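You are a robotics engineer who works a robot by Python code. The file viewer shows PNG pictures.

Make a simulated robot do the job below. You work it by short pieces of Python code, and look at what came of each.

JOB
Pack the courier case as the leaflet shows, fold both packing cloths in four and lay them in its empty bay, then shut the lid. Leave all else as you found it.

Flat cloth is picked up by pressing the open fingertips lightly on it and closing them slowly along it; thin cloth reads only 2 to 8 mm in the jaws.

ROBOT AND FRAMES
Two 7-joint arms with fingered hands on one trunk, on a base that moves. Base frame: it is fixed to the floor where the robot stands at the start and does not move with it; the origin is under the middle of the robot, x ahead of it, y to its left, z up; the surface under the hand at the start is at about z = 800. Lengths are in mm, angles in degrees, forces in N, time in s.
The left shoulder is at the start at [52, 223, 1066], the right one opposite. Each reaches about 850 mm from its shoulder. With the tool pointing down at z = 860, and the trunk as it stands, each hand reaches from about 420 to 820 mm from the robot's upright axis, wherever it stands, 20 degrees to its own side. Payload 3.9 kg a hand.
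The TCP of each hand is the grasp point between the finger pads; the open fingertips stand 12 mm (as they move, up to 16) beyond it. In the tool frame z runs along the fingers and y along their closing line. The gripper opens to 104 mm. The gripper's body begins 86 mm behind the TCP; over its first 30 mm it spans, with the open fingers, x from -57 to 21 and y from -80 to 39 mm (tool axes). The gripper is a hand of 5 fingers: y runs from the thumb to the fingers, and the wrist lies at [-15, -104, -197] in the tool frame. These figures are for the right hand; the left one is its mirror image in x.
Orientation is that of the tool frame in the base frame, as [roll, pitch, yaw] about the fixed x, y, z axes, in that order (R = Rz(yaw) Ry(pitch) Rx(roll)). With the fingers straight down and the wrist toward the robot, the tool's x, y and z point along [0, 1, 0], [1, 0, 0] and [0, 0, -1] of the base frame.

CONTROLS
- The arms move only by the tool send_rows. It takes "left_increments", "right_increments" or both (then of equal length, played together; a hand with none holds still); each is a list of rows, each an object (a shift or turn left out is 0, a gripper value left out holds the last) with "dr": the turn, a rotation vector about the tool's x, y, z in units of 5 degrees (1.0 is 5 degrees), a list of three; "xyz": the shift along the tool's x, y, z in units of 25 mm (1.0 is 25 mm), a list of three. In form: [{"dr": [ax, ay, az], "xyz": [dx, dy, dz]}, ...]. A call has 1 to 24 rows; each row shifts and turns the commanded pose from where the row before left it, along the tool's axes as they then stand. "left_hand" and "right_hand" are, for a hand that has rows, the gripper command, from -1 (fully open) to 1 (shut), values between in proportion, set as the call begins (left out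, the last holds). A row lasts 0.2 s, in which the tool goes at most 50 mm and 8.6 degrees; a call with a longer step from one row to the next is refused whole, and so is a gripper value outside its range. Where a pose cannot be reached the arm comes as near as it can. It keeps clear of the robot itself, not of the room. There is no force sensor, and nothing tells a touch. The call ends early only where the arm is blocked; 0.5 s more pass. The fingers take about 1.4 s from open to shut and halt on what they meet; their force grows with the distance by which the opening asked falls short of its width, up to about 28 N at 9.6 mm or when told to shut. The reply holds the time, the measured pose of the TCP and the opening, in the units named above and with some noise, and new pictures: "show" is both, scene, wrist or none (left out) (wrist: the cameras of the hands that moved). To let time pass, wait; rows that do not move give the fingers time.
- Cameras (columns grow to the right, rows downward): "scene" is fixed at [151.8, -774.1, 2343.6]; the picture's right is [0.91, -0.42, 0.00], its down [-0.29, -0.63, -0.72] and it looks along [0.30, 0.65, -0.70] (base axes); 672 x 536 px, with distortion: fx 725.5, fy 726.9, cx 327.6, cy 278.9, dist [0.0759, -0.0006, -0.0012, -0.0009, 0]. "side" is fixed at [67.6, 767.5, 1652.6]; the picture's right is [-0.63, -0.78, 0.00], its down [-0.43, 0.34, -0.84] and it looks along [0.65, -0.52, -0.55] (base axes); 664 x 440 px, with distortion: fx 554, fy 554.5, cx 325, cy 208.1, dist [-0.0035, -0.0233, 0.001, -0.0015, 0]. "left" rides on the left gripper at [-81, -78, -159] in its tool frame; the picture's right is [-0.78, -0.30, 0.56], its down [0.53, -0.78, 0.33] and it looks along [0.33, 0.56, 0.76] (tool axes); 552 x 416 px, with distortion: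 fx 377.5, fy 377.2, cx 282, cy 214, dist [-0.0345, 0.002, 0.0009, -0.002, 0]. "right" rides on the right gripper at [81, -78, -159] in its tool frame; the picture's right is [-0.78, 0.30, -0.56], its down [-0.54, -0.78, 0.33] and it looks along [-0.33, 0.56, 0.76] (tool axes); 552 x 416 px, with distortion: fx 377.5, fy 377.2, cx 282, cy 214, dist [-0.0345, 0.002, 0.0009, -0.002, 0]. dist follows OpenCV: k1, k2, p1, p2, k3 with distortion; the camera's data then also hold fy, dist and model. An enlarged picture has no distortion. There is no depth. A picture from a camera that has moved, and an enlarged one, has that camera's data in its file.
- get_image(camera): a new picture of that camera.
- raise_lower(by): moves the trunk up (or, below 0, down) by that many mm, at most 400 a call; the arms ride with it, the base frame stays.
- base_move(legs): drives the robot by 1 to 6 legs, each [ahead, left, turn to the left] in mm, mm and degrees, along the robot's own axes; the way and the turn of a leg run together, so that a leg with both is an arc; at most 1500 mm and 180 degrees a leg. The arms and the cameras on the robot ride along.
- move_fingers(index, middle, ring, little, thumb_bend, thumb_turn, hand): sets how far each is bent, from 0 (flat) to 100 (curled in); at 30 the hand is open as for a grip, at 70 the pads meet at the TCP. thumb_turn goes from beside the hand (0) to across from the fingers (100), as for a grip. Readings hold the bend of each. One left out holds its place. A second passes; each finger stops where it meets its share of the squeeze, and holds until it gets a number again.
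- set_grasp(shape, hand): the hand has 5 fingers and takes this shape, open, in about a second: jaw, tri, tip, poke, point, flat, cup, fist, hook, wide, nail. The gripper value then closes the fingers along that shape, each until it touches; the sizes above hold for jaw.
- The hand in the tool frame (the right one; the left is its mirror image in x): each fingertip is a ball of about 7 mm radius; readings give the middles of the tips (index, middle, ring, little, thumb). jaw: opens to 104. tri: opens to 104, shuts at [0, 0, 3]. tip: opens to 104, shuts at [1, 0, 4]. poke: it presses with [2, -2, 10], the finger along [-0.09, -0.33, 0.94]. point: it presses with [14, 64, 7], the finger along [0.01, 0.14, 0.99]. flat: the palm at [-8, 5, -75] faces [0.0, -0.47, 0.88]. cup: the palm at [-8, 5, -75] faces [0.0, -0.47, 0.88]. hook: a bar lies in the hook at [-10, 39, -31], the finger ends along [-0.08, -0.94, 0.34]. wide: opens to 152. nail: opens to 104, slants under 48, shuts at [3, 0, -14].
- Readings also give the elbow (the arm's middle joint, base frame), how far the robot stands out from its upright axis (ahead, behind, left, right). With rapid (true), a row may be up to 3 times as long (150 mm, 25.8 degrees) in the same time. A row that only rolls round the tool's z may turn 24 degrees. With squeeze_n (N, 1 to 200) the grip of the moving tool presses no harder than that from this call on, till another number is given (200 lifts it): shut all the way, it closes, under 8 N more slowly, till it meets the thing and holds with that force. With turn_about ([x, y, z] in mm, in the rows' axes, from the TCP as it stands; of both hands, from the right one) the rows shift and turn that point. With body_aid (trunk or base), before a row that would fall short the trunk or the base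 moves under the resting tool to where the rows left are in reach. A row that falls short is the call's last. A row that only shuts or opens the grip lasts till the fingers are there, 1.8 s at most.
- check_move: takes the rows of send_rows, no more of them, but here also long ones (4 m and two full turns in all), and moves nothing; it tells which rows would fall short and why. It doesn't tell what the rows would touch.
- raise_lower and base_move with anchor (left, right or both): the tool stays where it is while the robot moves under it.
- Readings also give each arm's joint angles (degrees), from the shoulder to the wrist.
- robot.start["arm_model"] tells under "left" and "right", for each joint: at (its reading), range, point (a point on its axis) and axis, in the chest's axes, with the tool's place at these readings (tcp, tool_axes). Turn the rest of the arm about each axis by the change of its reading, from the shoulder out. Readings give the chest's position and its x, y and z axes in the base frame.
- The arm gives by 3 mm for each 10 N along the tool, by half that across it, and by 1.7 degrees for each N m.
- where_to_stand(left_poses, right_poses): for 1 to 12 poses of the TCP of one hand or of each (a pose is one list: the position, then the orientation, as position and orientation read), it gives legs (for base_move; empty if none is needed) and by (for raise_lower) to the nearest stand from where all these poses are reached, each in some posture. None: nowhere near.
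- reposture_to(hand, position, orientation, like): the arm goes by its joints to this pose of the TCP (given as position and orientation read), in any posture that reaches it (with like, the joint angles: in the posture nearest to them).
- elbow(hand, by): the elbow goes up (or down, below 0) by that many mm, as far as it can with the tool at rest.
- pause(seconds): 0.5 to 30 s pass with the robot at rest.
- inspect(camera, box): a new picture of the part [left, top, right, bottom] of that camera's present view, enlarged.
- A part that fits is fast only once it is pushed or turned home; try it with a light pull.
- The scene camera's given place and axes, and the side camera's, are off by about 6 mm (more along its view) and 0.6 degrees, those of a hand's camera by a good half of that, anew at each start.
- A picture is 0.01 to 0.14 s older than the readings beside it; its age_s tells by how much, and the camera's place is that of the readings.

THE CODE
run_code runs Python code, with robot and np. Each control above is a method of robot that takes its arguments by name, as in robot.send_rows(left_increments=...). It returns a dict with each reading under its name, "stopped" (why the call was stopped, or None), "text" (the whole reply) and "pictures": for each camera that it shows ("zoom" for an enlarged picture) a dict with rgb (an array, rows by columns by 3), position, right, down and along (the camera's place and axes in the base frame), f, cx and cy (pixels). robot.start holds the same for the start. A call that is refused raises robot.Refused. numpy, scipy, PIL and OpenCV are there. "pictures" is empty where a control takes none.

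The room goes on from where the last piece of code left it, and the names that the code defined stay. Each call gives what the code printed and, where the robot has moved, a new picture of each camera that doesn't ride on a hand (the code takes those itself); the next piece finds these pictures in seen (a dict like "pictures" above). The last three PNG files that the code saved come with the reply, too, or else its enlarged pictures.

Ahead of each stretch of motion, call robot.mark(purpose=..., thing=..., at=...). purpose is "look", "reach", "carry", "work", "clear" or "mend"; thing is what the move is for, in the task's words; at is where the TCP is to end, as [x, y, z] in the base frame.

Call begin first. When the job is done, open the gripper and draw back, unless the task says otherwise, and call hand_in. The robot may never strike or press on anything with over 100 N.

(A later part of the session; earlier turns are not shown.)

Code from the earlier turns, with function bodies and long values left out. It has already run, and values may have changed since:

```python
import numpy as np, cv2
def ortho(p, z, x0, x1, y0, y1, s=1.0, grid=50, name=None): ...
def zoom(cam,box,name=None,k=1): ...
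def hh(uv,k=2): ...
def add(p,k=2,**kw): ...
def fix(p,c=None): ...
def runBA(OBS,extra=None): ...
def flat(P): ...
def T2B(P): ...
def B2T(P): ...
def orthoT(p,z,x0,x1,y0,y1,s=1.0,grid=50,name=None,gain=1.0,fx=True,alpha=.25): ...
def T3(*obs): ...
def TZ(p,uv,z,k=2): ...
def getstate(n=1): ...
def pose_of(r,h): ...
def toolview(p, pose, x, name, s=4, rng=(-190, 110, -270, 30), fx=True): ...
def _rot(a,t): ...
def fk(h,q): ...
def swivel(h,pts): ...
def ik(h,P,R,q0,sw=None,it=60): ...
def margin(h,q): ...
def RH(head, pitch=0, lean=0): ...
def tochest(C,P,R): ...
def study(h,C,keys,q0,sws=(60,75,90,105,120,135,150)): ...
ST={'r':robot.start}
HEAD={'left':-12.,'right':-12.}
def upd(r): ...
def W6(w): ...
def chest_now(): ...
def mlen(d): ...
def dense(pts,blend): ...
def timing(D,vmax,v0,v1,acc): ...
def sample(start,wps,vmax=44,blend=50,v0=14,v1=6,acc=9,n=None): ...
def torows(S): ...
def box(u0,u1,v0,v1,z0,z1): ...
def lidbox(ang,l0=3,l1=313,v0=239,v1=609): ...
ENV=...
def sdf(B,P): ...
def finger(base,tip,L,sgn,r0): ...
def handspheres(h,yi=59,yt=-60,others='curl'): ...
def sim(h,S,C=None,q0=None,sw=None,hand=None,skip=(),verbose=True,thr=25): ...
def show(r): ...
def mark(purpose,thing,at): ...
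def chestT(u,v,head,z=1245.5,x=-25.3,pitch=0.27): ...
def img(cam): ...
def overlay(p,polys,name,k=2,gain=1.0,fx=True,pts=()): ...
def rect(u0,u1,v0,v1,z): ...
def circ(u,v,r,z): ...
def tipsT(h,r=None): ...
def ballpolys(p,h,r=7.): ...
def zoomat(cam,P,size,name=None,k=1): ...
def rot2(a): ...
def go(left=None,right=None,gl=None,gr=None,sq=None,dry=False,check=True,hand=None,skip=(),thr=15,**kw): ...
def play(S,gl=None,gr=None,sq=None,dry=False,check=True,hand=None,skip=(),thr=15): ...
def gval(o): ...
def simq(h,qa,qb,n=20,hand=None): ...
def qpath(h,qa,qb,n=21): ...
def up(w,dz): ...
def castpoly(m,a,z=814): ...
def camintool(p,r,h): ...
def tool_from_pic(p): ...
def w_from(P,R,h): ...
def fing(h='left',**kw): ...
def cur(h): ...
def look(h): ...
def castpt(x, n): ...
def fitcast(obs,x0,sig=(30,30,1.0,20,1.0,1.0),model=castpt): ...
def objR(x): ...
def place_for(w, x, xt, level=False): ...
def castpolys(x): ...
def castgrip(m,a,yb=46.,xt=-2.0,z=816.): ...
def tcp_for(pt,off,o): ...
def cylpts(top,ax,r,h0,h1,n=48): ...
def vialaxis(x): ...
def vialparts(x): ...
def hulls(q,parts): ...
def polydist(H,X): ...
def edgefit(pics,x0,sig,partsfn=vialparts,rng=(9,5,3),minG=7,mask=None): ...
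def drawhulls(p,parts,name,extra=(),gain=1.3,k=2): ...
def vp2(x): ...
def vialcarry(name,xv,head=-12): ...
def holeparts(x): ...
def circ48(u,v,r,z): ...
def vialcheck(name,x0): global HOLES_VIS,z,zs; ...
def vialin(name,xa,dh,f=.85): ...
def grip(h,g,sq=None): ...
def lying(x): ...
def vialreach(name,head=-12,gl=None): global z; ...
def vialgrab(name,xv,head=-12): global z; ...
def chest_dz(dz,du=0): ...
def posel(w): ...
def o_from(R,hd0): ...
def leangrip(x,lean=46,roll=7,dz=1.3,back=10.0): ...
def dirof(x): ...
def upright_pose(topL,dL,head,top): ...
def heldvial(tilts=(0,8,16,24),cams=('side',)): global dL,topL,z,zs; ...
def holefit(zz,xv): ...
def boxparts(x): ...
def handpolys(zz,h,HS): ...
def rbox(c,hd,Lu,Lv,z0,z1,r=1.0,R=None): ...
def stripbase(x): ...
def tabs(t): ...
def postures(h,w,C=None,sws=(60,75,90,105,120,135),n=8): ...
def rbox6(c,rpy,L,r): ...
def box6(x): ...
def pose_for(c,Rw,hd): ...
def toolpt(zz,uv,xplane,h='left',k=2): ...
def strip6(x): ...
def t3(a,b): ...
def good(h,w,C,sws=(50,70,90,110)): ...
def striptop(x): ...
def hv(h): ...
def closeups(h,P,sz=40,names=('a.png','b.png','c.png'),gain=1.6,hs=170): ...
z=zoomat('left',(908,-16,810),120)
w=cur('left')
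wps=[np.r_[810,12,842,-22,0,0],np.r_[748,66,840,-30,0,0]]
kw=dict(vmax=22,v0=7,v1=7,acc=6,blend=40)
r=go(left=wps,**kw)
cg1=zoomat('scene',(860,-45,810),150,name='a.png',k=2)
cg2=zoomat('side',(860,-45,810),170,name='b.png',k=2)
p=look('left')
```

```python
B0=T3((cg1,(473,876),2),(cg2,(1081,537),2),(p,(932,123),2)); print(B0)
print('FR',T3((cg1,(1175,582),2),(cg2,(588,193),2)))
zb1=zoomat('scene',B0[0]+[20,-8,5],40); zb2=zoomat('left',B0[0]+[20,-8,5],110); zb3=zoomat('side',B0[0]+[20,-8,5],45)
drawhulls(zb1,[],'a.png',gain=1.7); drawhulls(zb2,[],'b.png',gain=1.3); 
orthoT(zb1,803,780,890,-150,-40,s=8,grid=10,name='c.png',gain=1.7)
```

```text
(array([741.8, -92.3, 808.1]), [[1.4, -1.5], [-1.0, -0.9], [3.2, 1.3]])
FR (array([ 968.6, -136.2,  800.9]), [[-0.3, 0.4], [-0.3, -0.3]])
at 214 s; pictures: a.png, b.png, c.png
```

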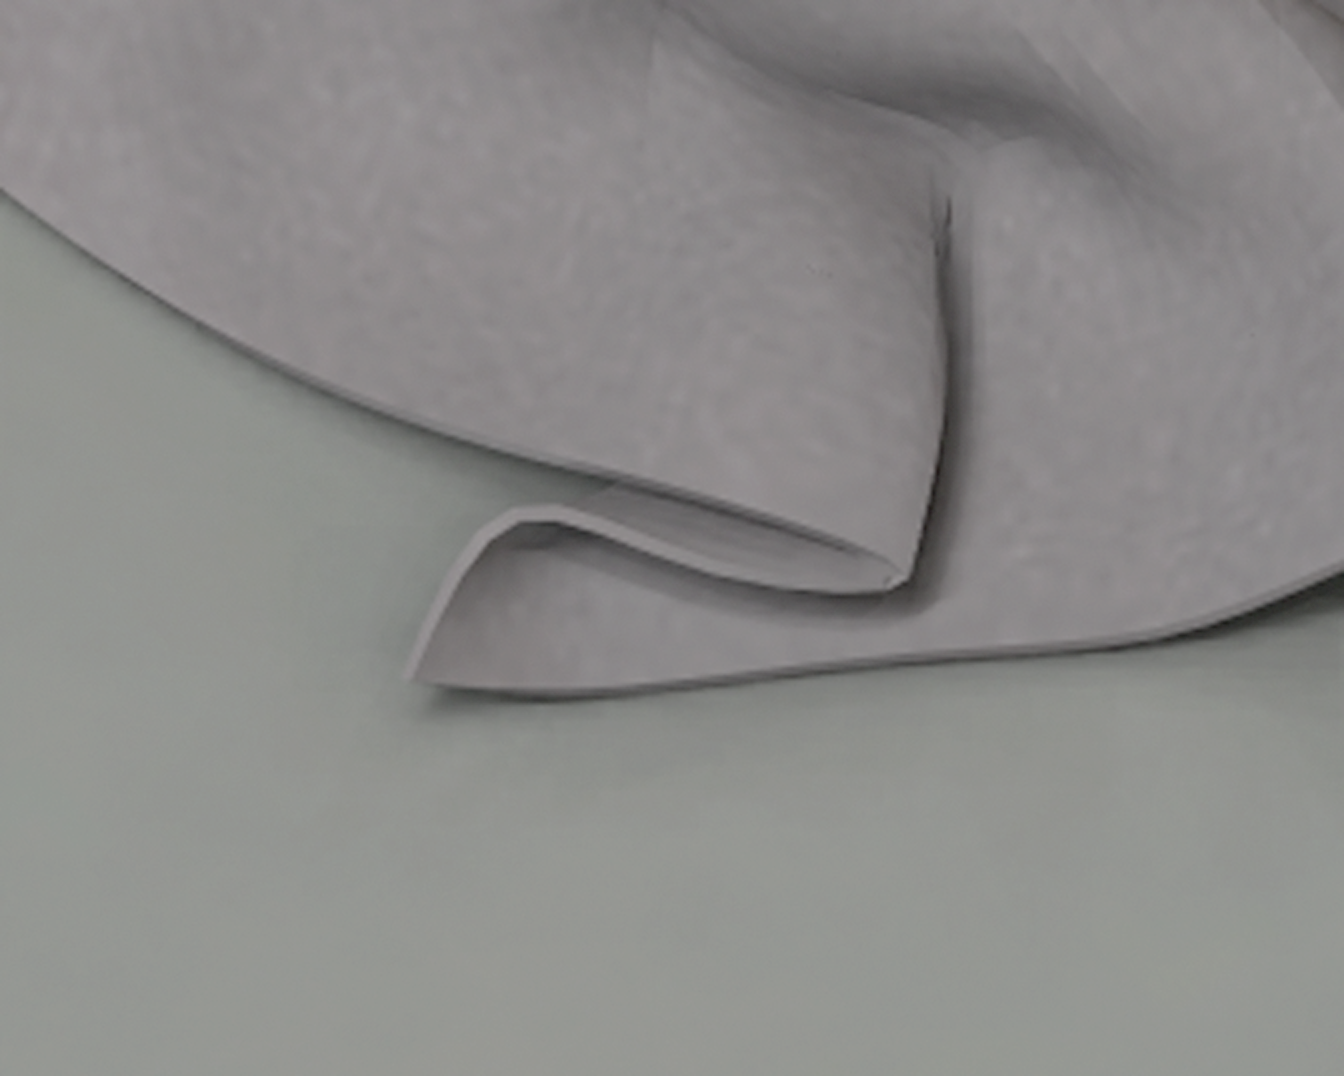

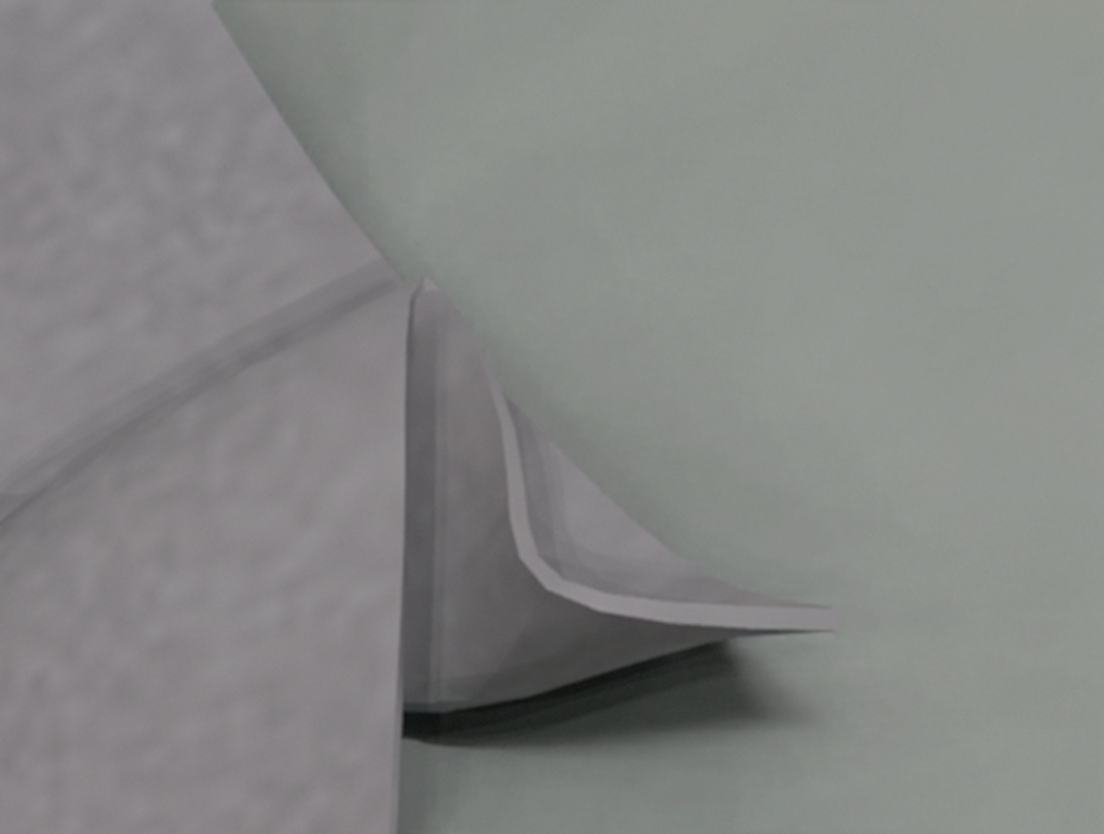

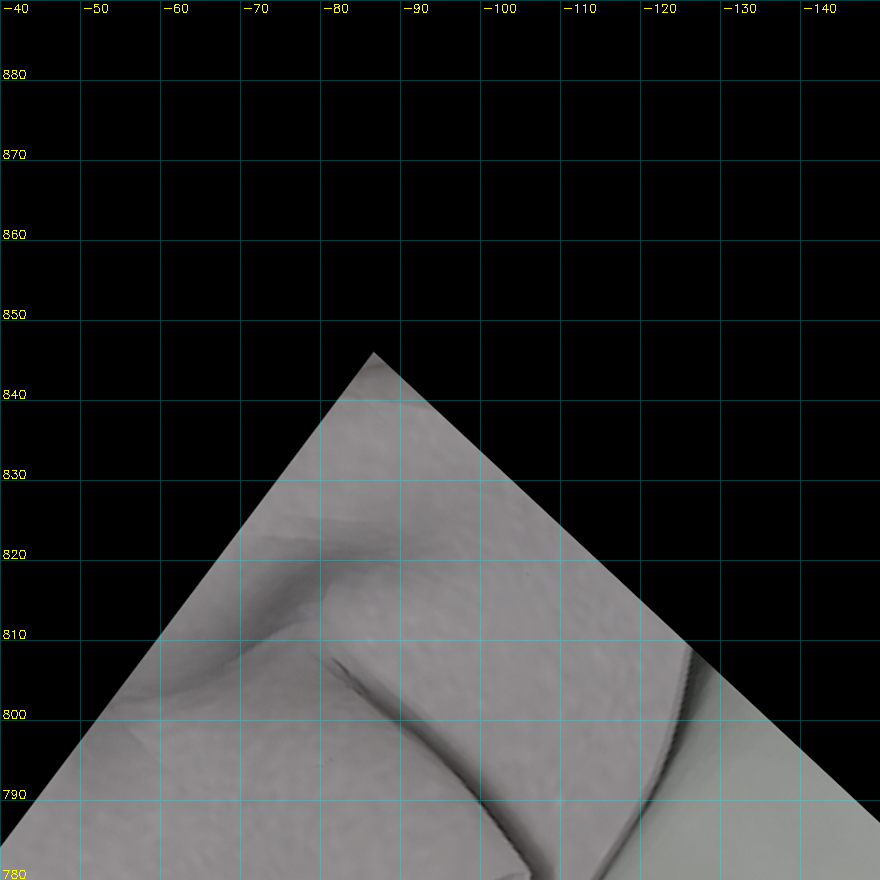

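```python
for nm,a_,b_ in (('tip',(412,680),(833,618)),('crest',(535,508),(535,572)),('fold',(900,585),(425,283))): print(nm,T3((zb1,a_,2),(zb2,b_,2)))
qa=np.array(ST['r']['right_joint angles']); C=chest_now()
ENV['greycloth']=box(735,975,-140,80,800,825)
for tgt,sw in (([705,-200,895,25,8,0],110),([715,-170,890,30,10,0],110),([715,-170,890,30,10,0],100),([720,-230,900,20,0,0],110)):
    tgt=np.array(tgt,float); qb,e=ik('right',*tochest(C,*W6(tgt)),np.array([95,55,-110,115,55,-40,50.]),sw)
    print(tgt,sw,np.round(qb),round(margin('right',qb).min()),np.round(qpath('right',qa,qb)))
tgtR=np.array([705,-200,895,25,8,0.]); qb,e=ik('right',*tochest(C,*W6(tgtR)),np.array([95,55,-110,115,55,-40,50.]),110)
simq('right',qa,qb,n=11)
```

```text
tip (array([740.6, -92.5, 809.2]), [[1.3, -1.4], [2.6, 1.0]])
crest (array([755.9, -89. , 815. ]), [[0.9, -1.2], [1.9, 0.7]])
fold (array([ 776.1, -110. ,  811.6]), [[1.8, -2.6], [3.9, 1.2]])
[ 705. -200.  895.   25.    8.    0.] 110 [ 106.   58. -127.  122.   36.  -37.   69.] 20 [73. 97.  0.]
[ 715. -170.  890.   30.   10.    0.] 110 [ 103.   54. -124.  119.   33.  -33.   69.] 23 [65. 91.  0.]
[ 715. -170.  890.   30.   10.    0.] 100 [  90.   58. -108.  119.   39.  -39.   57.] 25 [ 65. 117.   0.]
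[ 720. -230.  900.   20.    0.    0.] 110 [ 109.   57. -126.  115.   56.  -40.   56.] 21 [ 72. 114.   0.]
0.0 [ 481.4 -542.4 1028.7] [-0.  0. -1.] elbow [ 152.3 -478.1 1360.4] beige 212
0.1 [ 517.7 -468.5  991. ] [ 0.3  0.5 -0.8] elbow [ 152.2 -506.3 1316.8] beige 145
0.2 [ 561.2 -402.4  988.6] [ 0.5  0.7 -0.5] elbow [ 163.  -529.  1274.1] beige 120
0.3 [ 604.6 -354.8 1003.5] [ 0.7  0.7 -0.1] elbow [ 184. -546. 1235.] beige 128
0.4 [ 644.5 -323.8 1017.4] [0.9 0.5 0. ] elbow [ 213.8 -557.1 1202.1] cshelf 123
0.5 [ 679.2 -300.6 1019.3] [1.  0.2 0. ] elbow [ 250.6 -562.2 1177.4] cshelf 105
0.6 [ 706.4 -277.  1006.5] [ 1.   0.1 -0.2] elbow [ 291.9 -561.3 1162.3] cshelf 124
0.7 [ 723.  -250.1  982.3] [ 0.9  0.  -0.5] elbow [ 335.1 -554.7 1157.8] cshelf 108
0.8 [ 727.3 -223.6  952.1] [ 0.7  0.  -0.7] elbow [ 377.6 -542.5 1163.8] cshelf 101
0.9 [ 720.1 -204.6  921.4] [ 0.4  0.  -0.9] elbow [ 416.8 -525.2 1179.9] beige 88
1.0 [ 705. -200.  895.] [ 0.1  0.1 -1. ] elbow [ 450.3 -503.2 1204.9] greycloth 73
at 214 s; pictures: none, as the robot has not moved
```

```python
pinR=tcp_for([747.5,-93.5,810.9],[0,-25.5,2.8],np.array([35,22,0.])); print(pinR)
mark('reach','grey cloth',pinR)
pl=posel(tgtR); r=robot.reposture_to(hand='right',position=[float(x) for x in pl[:3]],orientation=[float(x) for x in pl[3:]],like=[float(x) for x in qb]); upd(r); HEAD['right']=25
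print(r['time_s'],r['stopped'],cur('right'),r['right_joint angles'],cur('left'))
r=robot.set_grasp(shape='tri',hand='right'); upd(r)
wps=[up(pinR,48)+[-8,-15,0,0,0,0],up(pinR,26)]; kw=dict(vmax=30,v0=10,v1=6,acc=10,blend=20)
go(right=wps,dry=True,hand={'right':handspheres('right',25,-26,'tri')},skip=('table','greycloth'),thr=40,**kw)
```

```text
[766.  -80.5 823.   35.   22.    0. ]
218.4 None [ 705.  -200.1  894.9   24.9    7.9    0. ] [103.8, 59.9, -123.1, 122.1, 37.9, -37.8, 66.0] [748.8  65.5 840.4 -29.9  -0.2   0. ]
right n=7 margin(22, 'j4', 0) fails[] q_end [  87   41 -117  106    1  -31   92] {}
every row is in reach
right fingertips at the last pose, as now bent (base frame): [[797.0, 127.0, 868.0], [811.0, 116.0, 868.0], [766.0, 44.0, 894.0], [773.0, 34.0, 899.0], [729.0, 41.0, 825.0]]
at 219 s; pictures: scene, side
```

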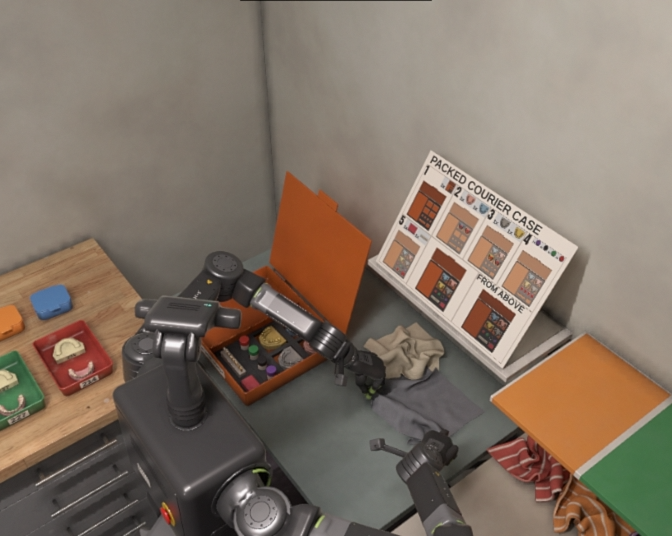

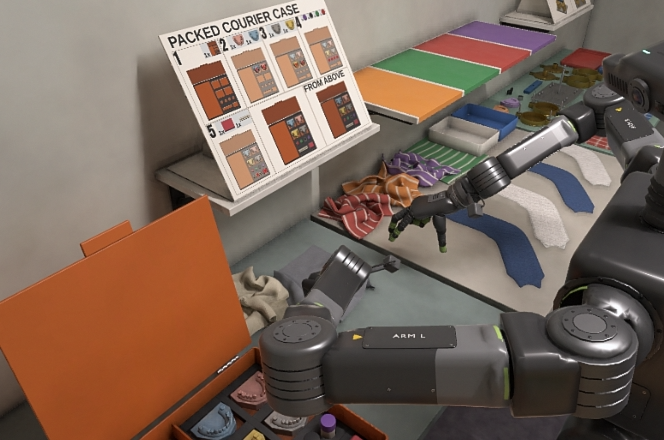

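```python
r=go(right=wps,gr=gval(36),sq=20,**kw); print(r['right_fingertips'],r['left_opening'],r['left_fingertips'])
p=look('right'); print(cur('right'),tipsT('right')[4])
z=zoomat('right',(760,-88,815),170); drawhulls(z,[],'a.png',ballpolys(z,'right',7)+[circ(740.6,-92.5,1.2,809.2),circ(755.9,-89,1.2,815),circ(747.5,-93.5,1.2,801)],gain=1.5)
zs=zoomat('scene',(760,-88,820),45); drawhulls(zs,[],'b.png',ballpolys(zs,'right',7),gain=1.6)
zl=zoomat('left',(760,-88,820),130); drawhulls(zl,[],'c.png',ballpolys(zl,'right',7),gain=1.3)
```

```text
t=221.2 rows=7 stopped=None
 right: [766.2 -80.2 850.5  35.1  22.1   0. ] err [0.1 0.3 1.5 0.1 0.1 0. ] open 35.6 q [  80   44 -107  106    7  -31   81] sw 100 elbow [ 512.1 -442.5 1113.1]
[[9.1, 24.7, 4.1], [-9.1, 24.5, 3.9], [-24.6, -6.5, -56.1], [-35.8, -8.4, -61.9], [0.2, -25.8, 2.7]] 0.0 [[-10.5, -2.0, 2.7], [9.8, 1.9, 4.0], [25.0, -4.1, -66.0], [36.9, -5.4, -71.4], [-0.4, -3.4, 1.9]]
[766.2 -79.5 849.7  35.2  22.1  -0. ] [747.3 -93.2 838.3]
at 221 s; pictures: scene, side, a.png, b.png, c.png
```

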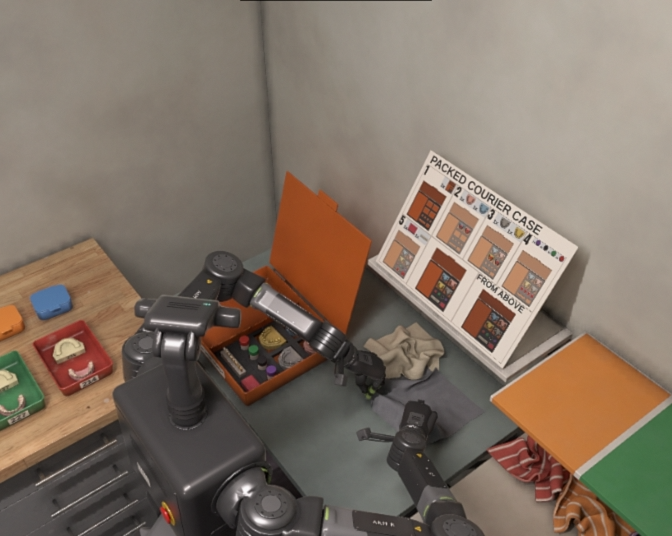

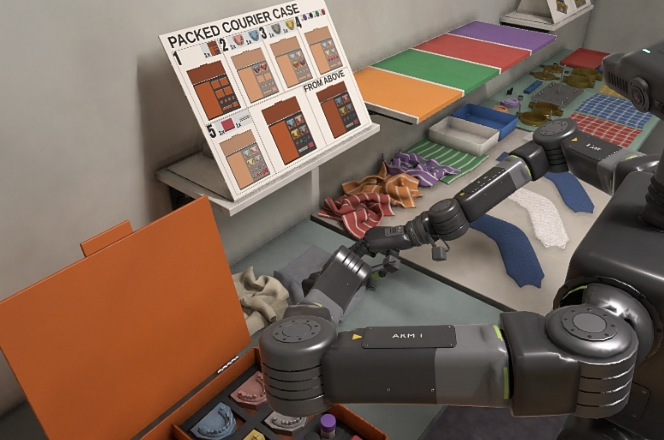

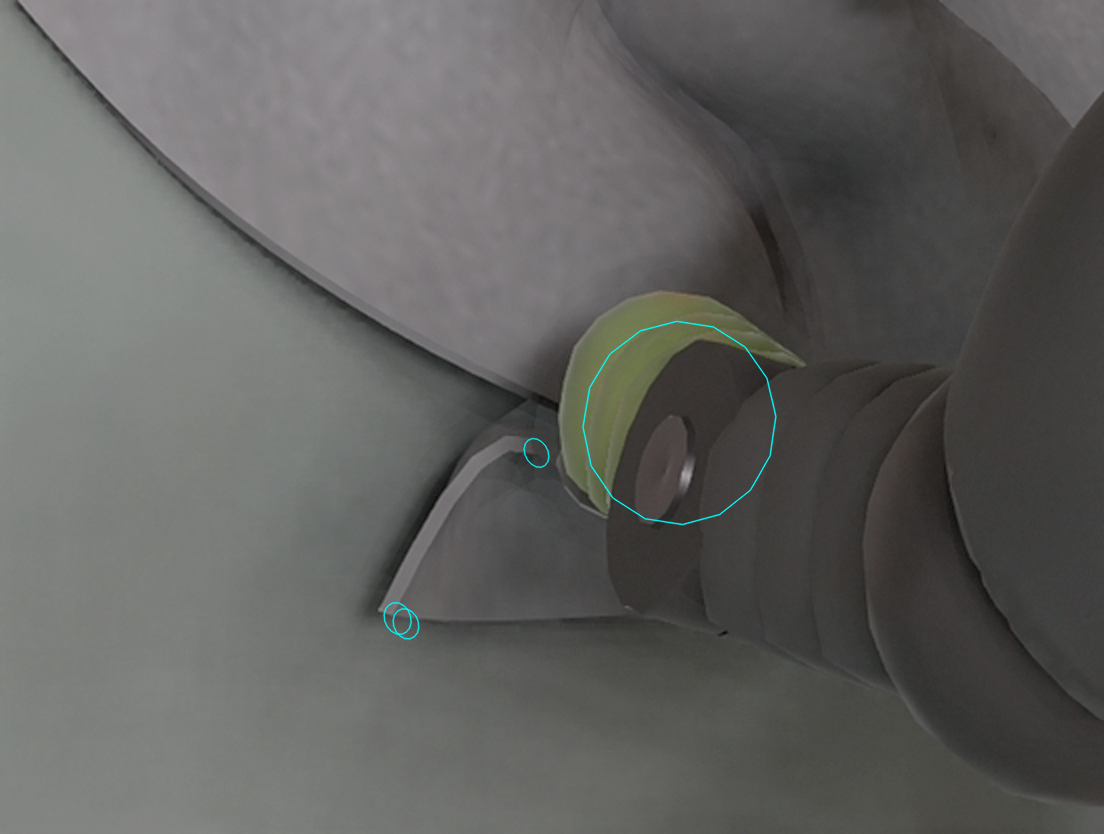

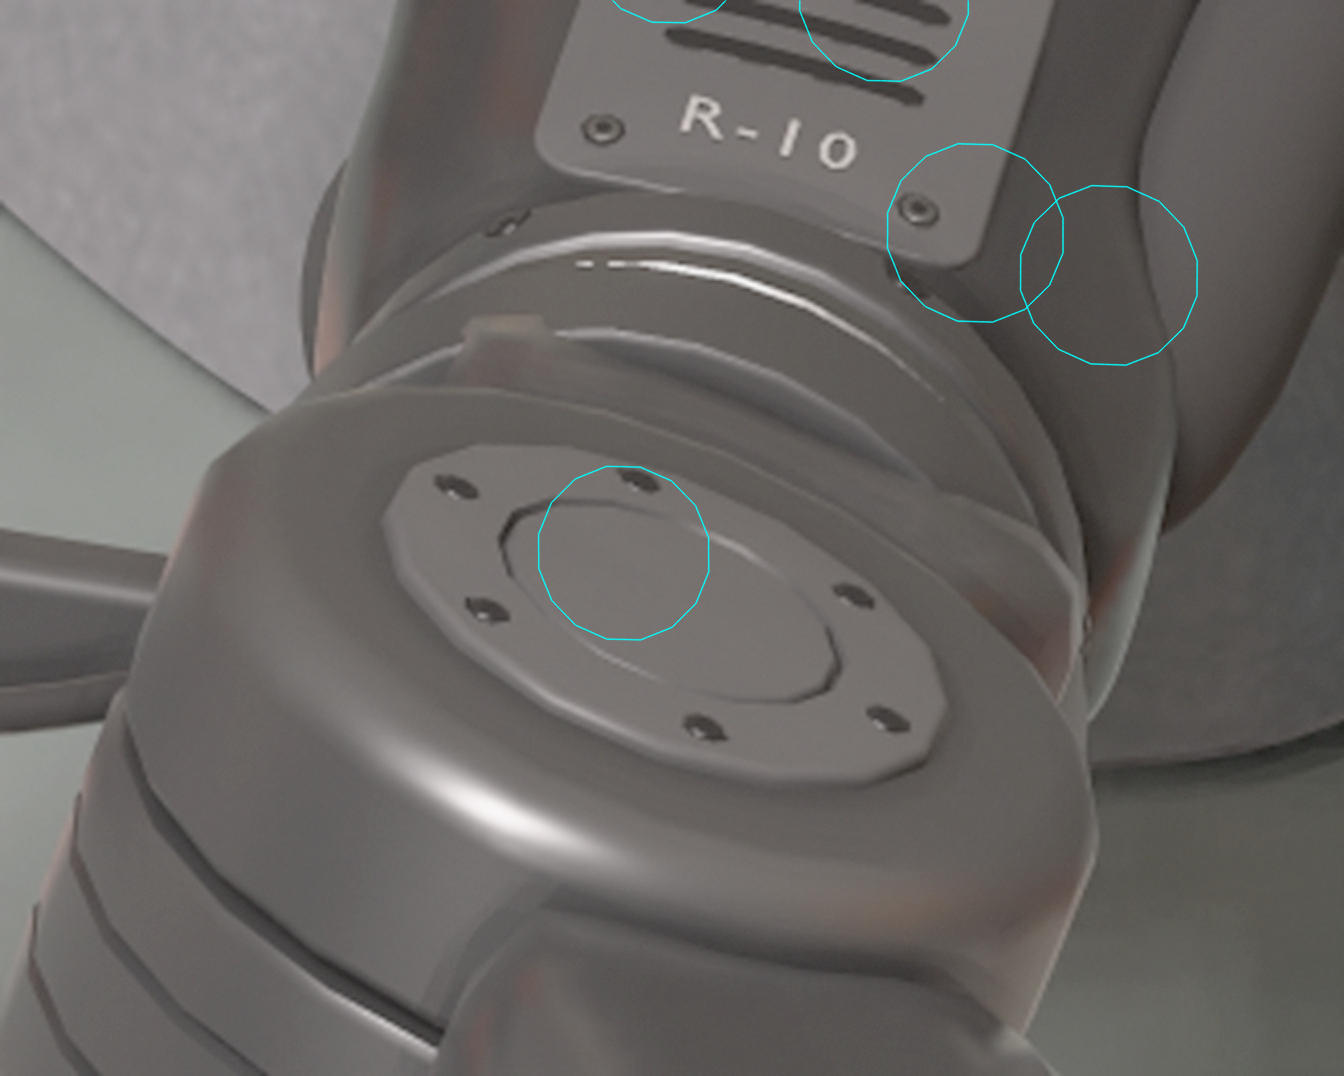

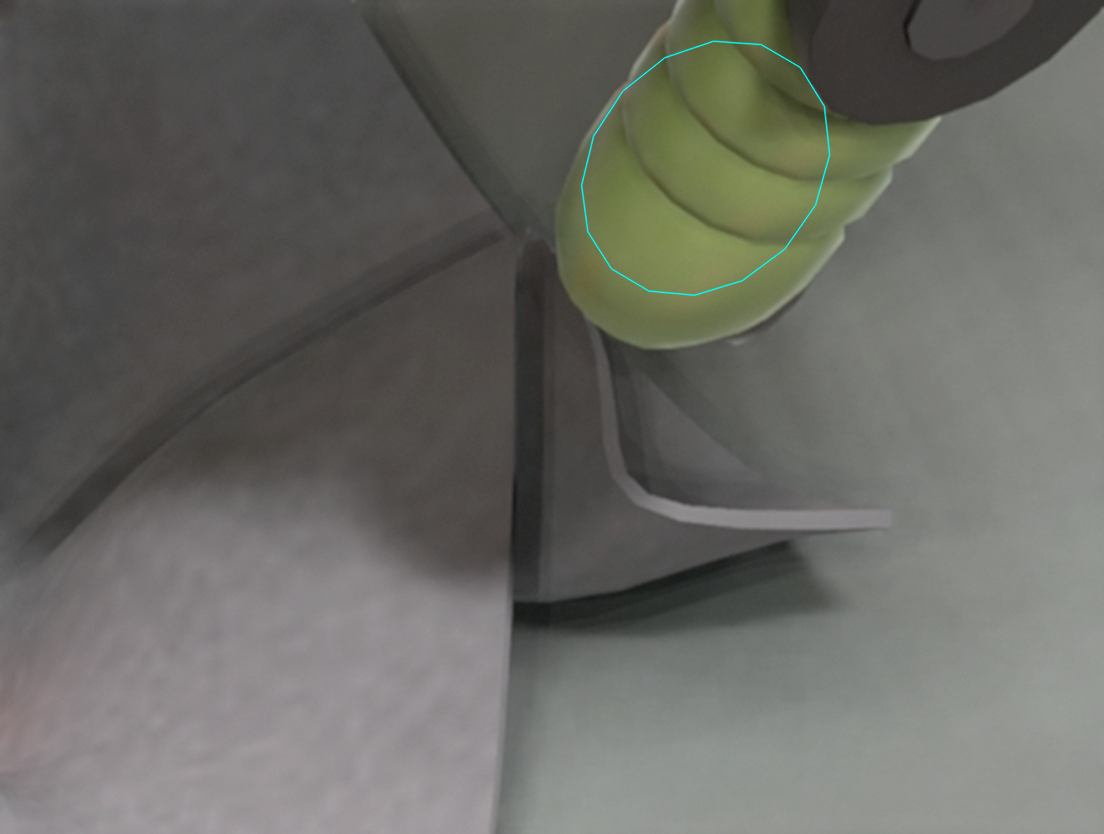

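```python
print(cur('left'),cur('right'))
pinR=tcp_for([750,-94,810.6],[0,-25.7,2.8],np.array([35,22,0.]))
r=go(right=[pinR+[-1.5,-5,11,0,0,0],pinR],vmax=10,v0=8,v1=3,acc=5,blend=4); print(r['right_fingertips'])
p=look('right'); print(cur('right'),tipsT('right')[4])
z=zoomat('right',(760,-85,810),190); drawhulls(z,[],'a.png',gain=1.6)
zl=zoomat('left',(760,-85,812),130); drawhulls(zl,[],'c.png',gain=1.4)
```

```text
[748.7  65.8 840.4 -29.9  -0.2   0. ] [766.2 -79.5 849.7  35.2  22.1  -0. ]
t=222.5 rows=4 stopped=None
 right: [768.8 -82.1 822.6  35.1  22.2   0. ] err [ 0.2 -1.2 -0.2  0.1  0.2  0. ] open 35.6 q [  75   43 -105  103    3  -29   82] sw 99 elbow [ 506.6 -436.4 1090.7]
[[9.1, 24.7, 4.1], [-9.1, 24.5, 3.9], [-24.6, -6.5, -56.1], [-35.8, -8.4, -61.9], [0.2, -25.8, 2.7]]
[767.6 -82.1 822.4  35.2  22.1  -0.1] [750.  -95.1 810.4]
at 223 s; pictures: scene, side, a.png, c.png
```

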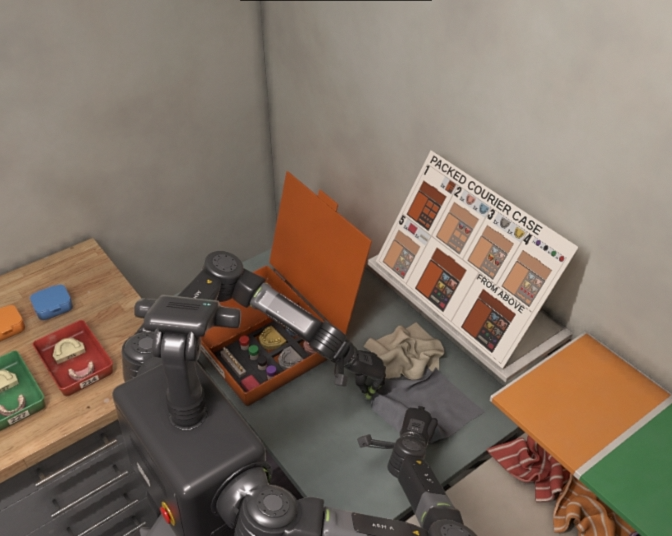

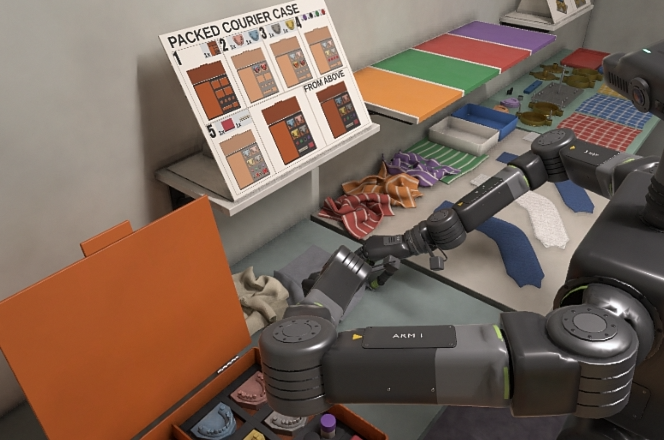

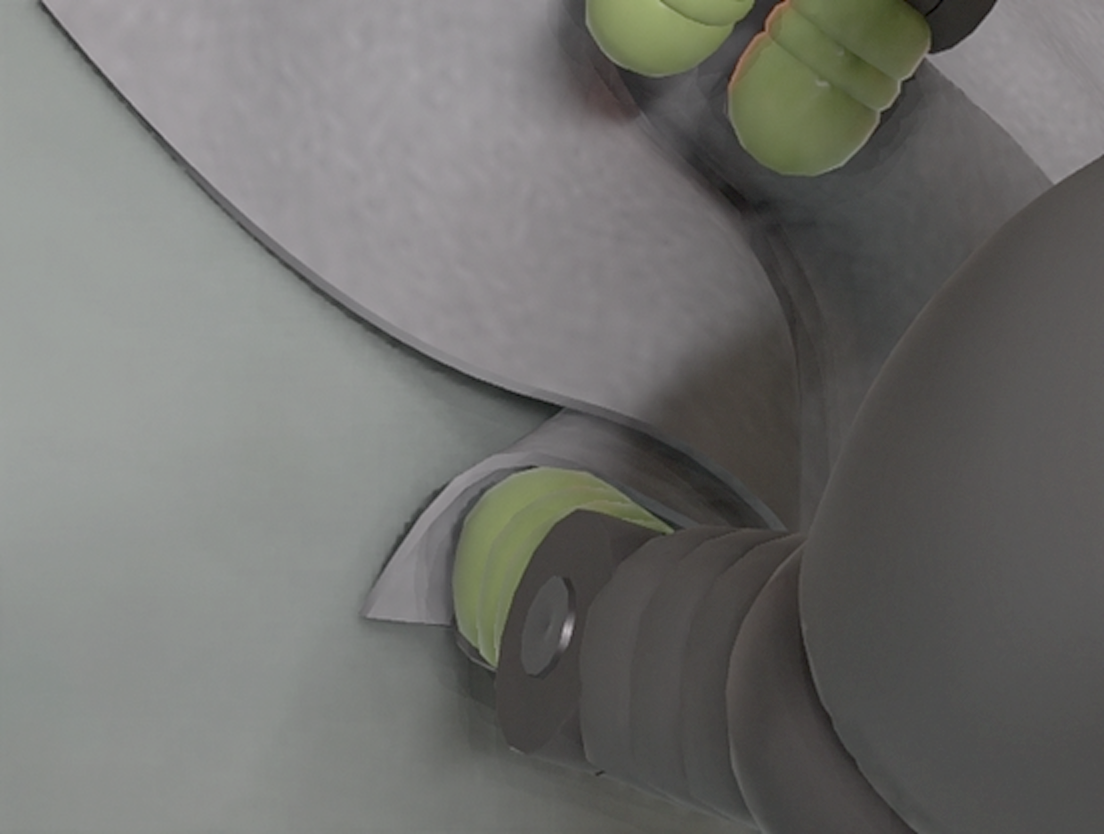

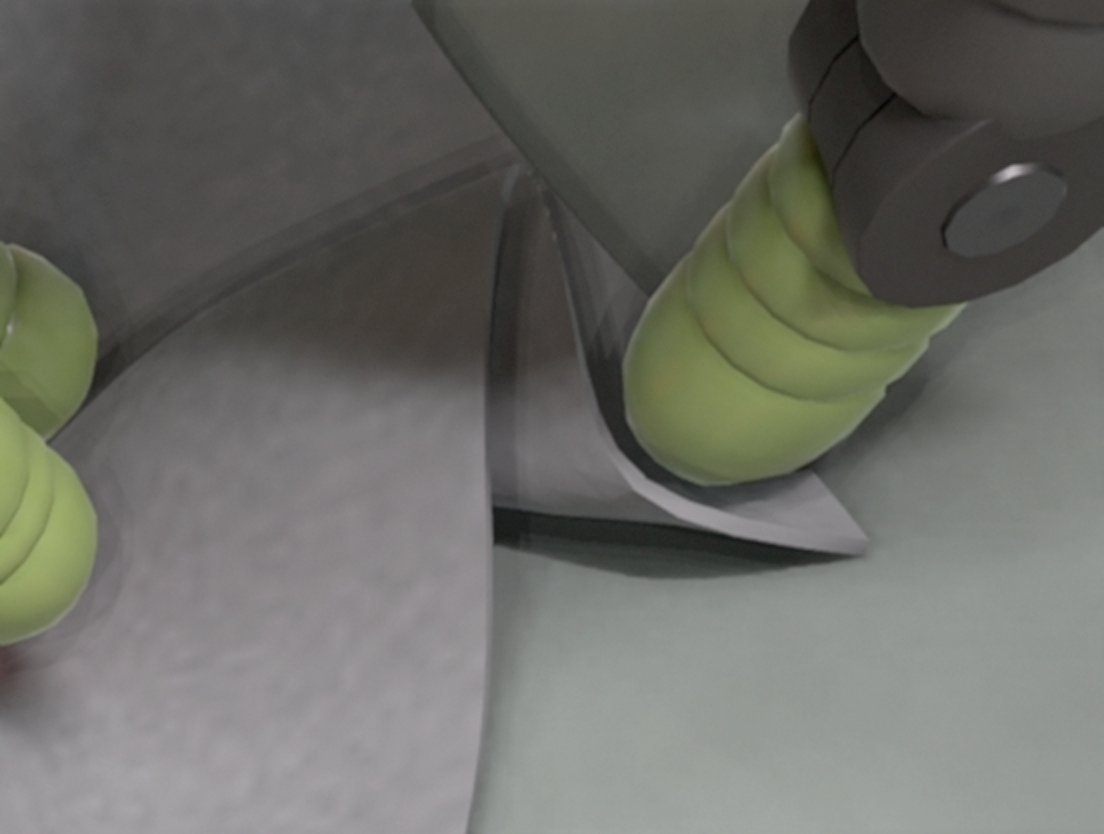

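```python
mark('work','grey cloth',cur('left')+[0,50,0,0,0,0])
wl=cur('left'); wr=cur('right')
SL=sample(wl,[wl+[2,50,-4,0,0,0]],vmax=10,v0=4,v1=5,acc=4); SR=np.array([wr]+[up(wr,-1.0)]*(len(SL)-1))
r=play({'left':SL,'right':SR})
z=zoomat('right',(760,-75,810),230); drawhulls(z,[],'a.png',gain=1.6)
p=look('left'); drawhulls(p,[],'c.png',gain=1.4)
```

```text
t=224.9 rows=6 stopped=None
 left: [748.5 115.4 836.  -29.9  -0.2  -0.1] err [-2.3 -0.4 -0.5  0.  -0.  -0.1] open 0.0 q [  83   43 -103  103   51  -44   47] sw 98 elbow [ 513.1  426.  1125. ]
 right: [767.6 -79.6 823.2  35.1  22.1   0. ] err [-0.   2.5  1.8 -0.1 -0.   0.1] open 34.1 q [  75   42 -105  103    3  -29   82] sw 99 elbow [ 508.1 -433.4 1088.5]
at 225 s; pictures: scene, side, a.png, c.png
```

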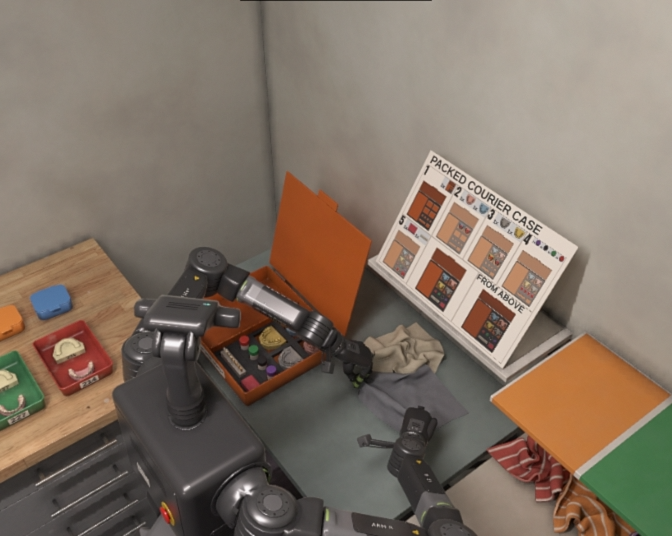

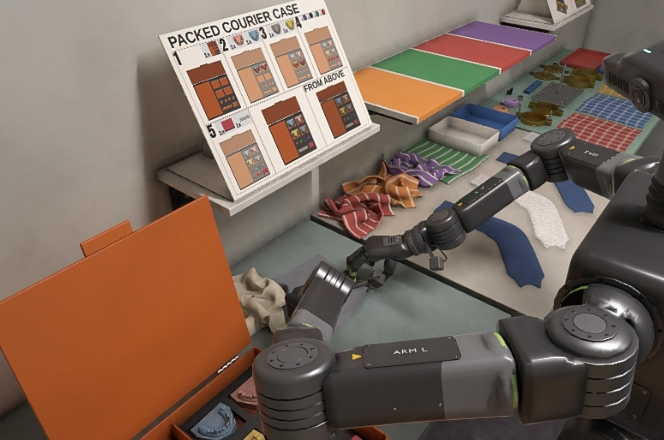

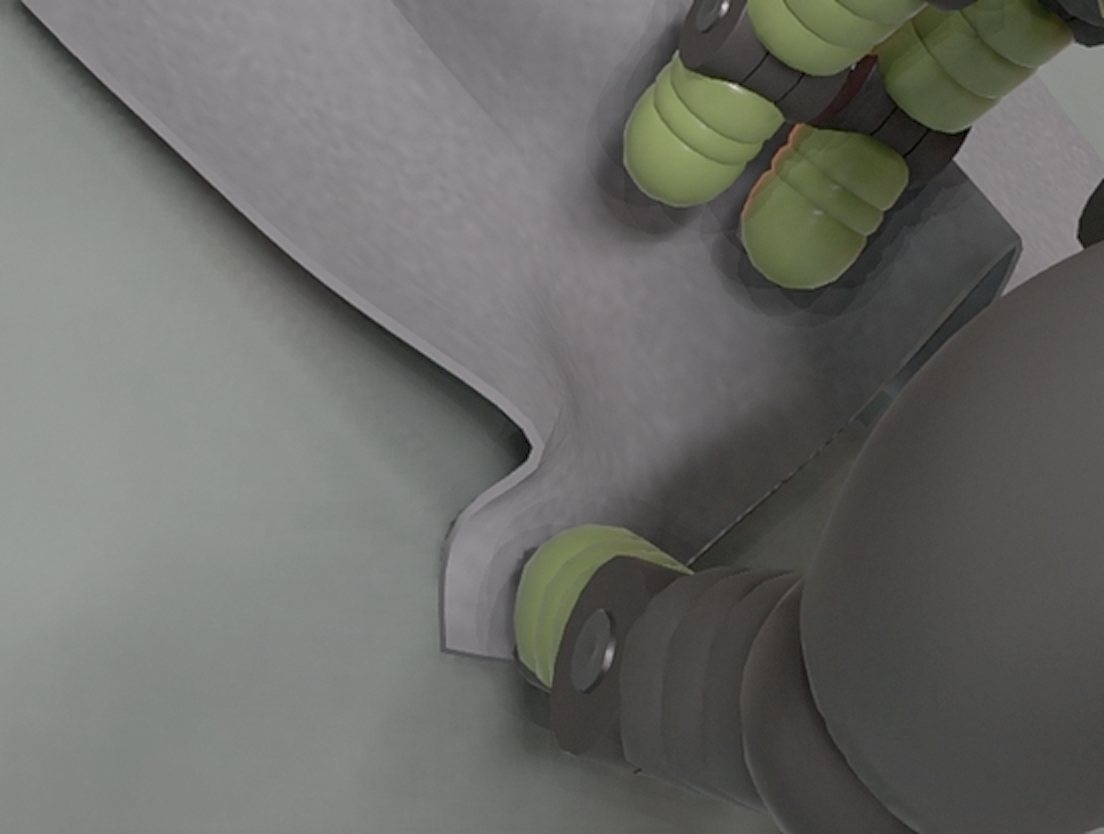

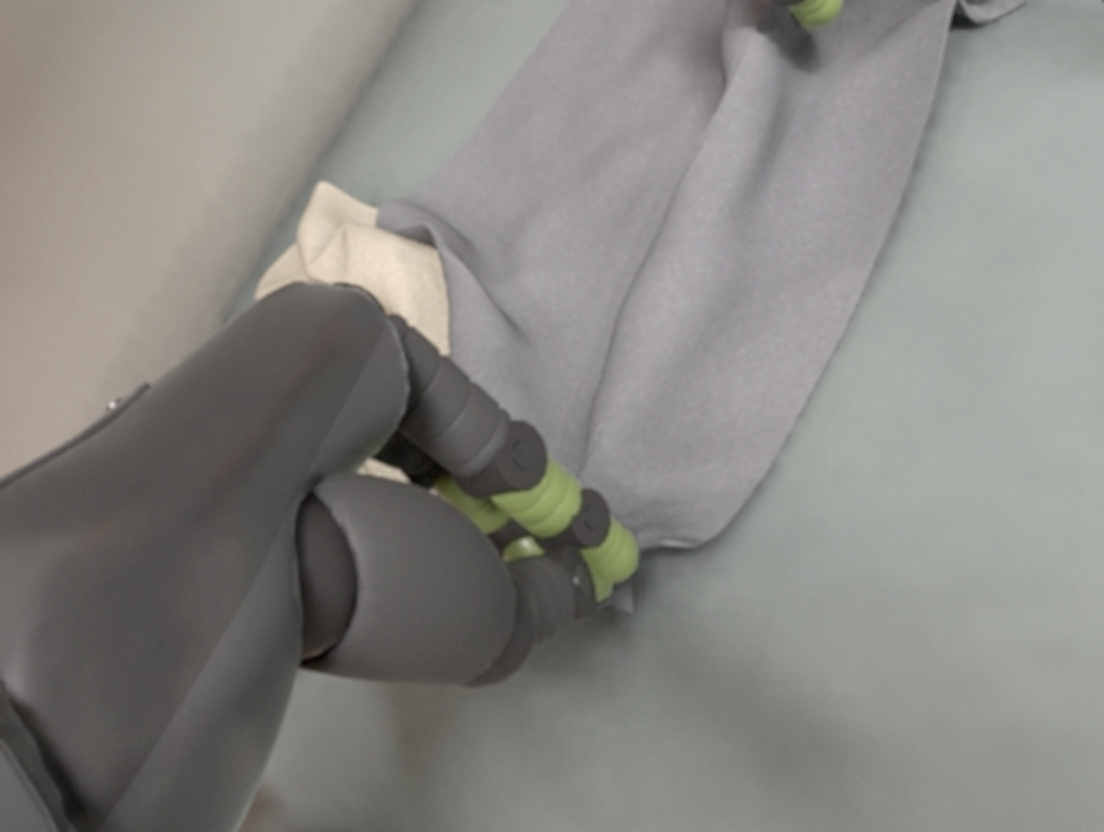

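```python
th=np.array([750,-94.5,809.9])
g=tcp_for(th,[0,-25.7,2.8],np.array([35,0,0.])); w=cur('right'); print(g)
th0=w[:3]+RH(*w[3:])@np.array([0,-25.7,2.8]); print(th0); 
th=np.r_[th0[:2],th0[2]-0.6]
S=np.array([w]+[tcp_for(th0+(th-th0)*t,[0,-25.7,2.8],np.array([35,22*(1-t),0.])) for t in (.15,.4,.65,.87,1)])
r=play({'right':S}); p=look('right'); print(cur('right'))
z=zoomat('right',(770,-80,810),200); drawhulls(z,[],'a.png',gain=1.6)
r=robot.send_rows(right_increments=[{},{},{}],right_hand=1.0,squeeze_n=7); upd(r); print(r['time_s'],r['right_opening'],r['right_fingertips'])
r=robot.pause(seconds=1.0); upd(r); print(r['time_s'],r['right_opening'],r['right_fingertips'])
z=zoomat('right',(770,-80,810),160); drawhulls(z,[],'b.png',gain=1.6)
zd=zoomat('side',(770,-80,810),50); drawhulls(zd,[],'c.png',gain=1.6)
```

```text
[771.1 -79.8 812.7  35.    0.    0. ]
[749.  -92.7 810.9]
t=226.4 rows=5 stopped=None
 right: [770.6 -78.4 813.6  34.8  -0.1  -0.2] err [ 0.6 -0.5  0.5 -0.2 -0.1 -0.2] open 36.3 q [  98   26 -129   93   52  -26   63] sw 122 elbow [ 567.4 -358.3 1193.5]
[769.9 -78.8 812.   35.   -0.2  -0.3]
228.1 17.0 [[8.2, 12.5, 3.0], [-9.3, 11.8, 3.5], [-25.5, -4.7, -64.4], [-37.0, -5.0, -70.2], [-0.1, -10.6, 1.6]]
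229.2 8.9 [[7.7, 8.6, 2.6], [-8.5, 6.7, 1.7], [-24.6, -3.9, -65.5], [-36.5, -6.2, -69.7], [1.9, -6.1, 1.3]]
at 229 s; pictures: scene, side, a.png, b.png, c.png
```

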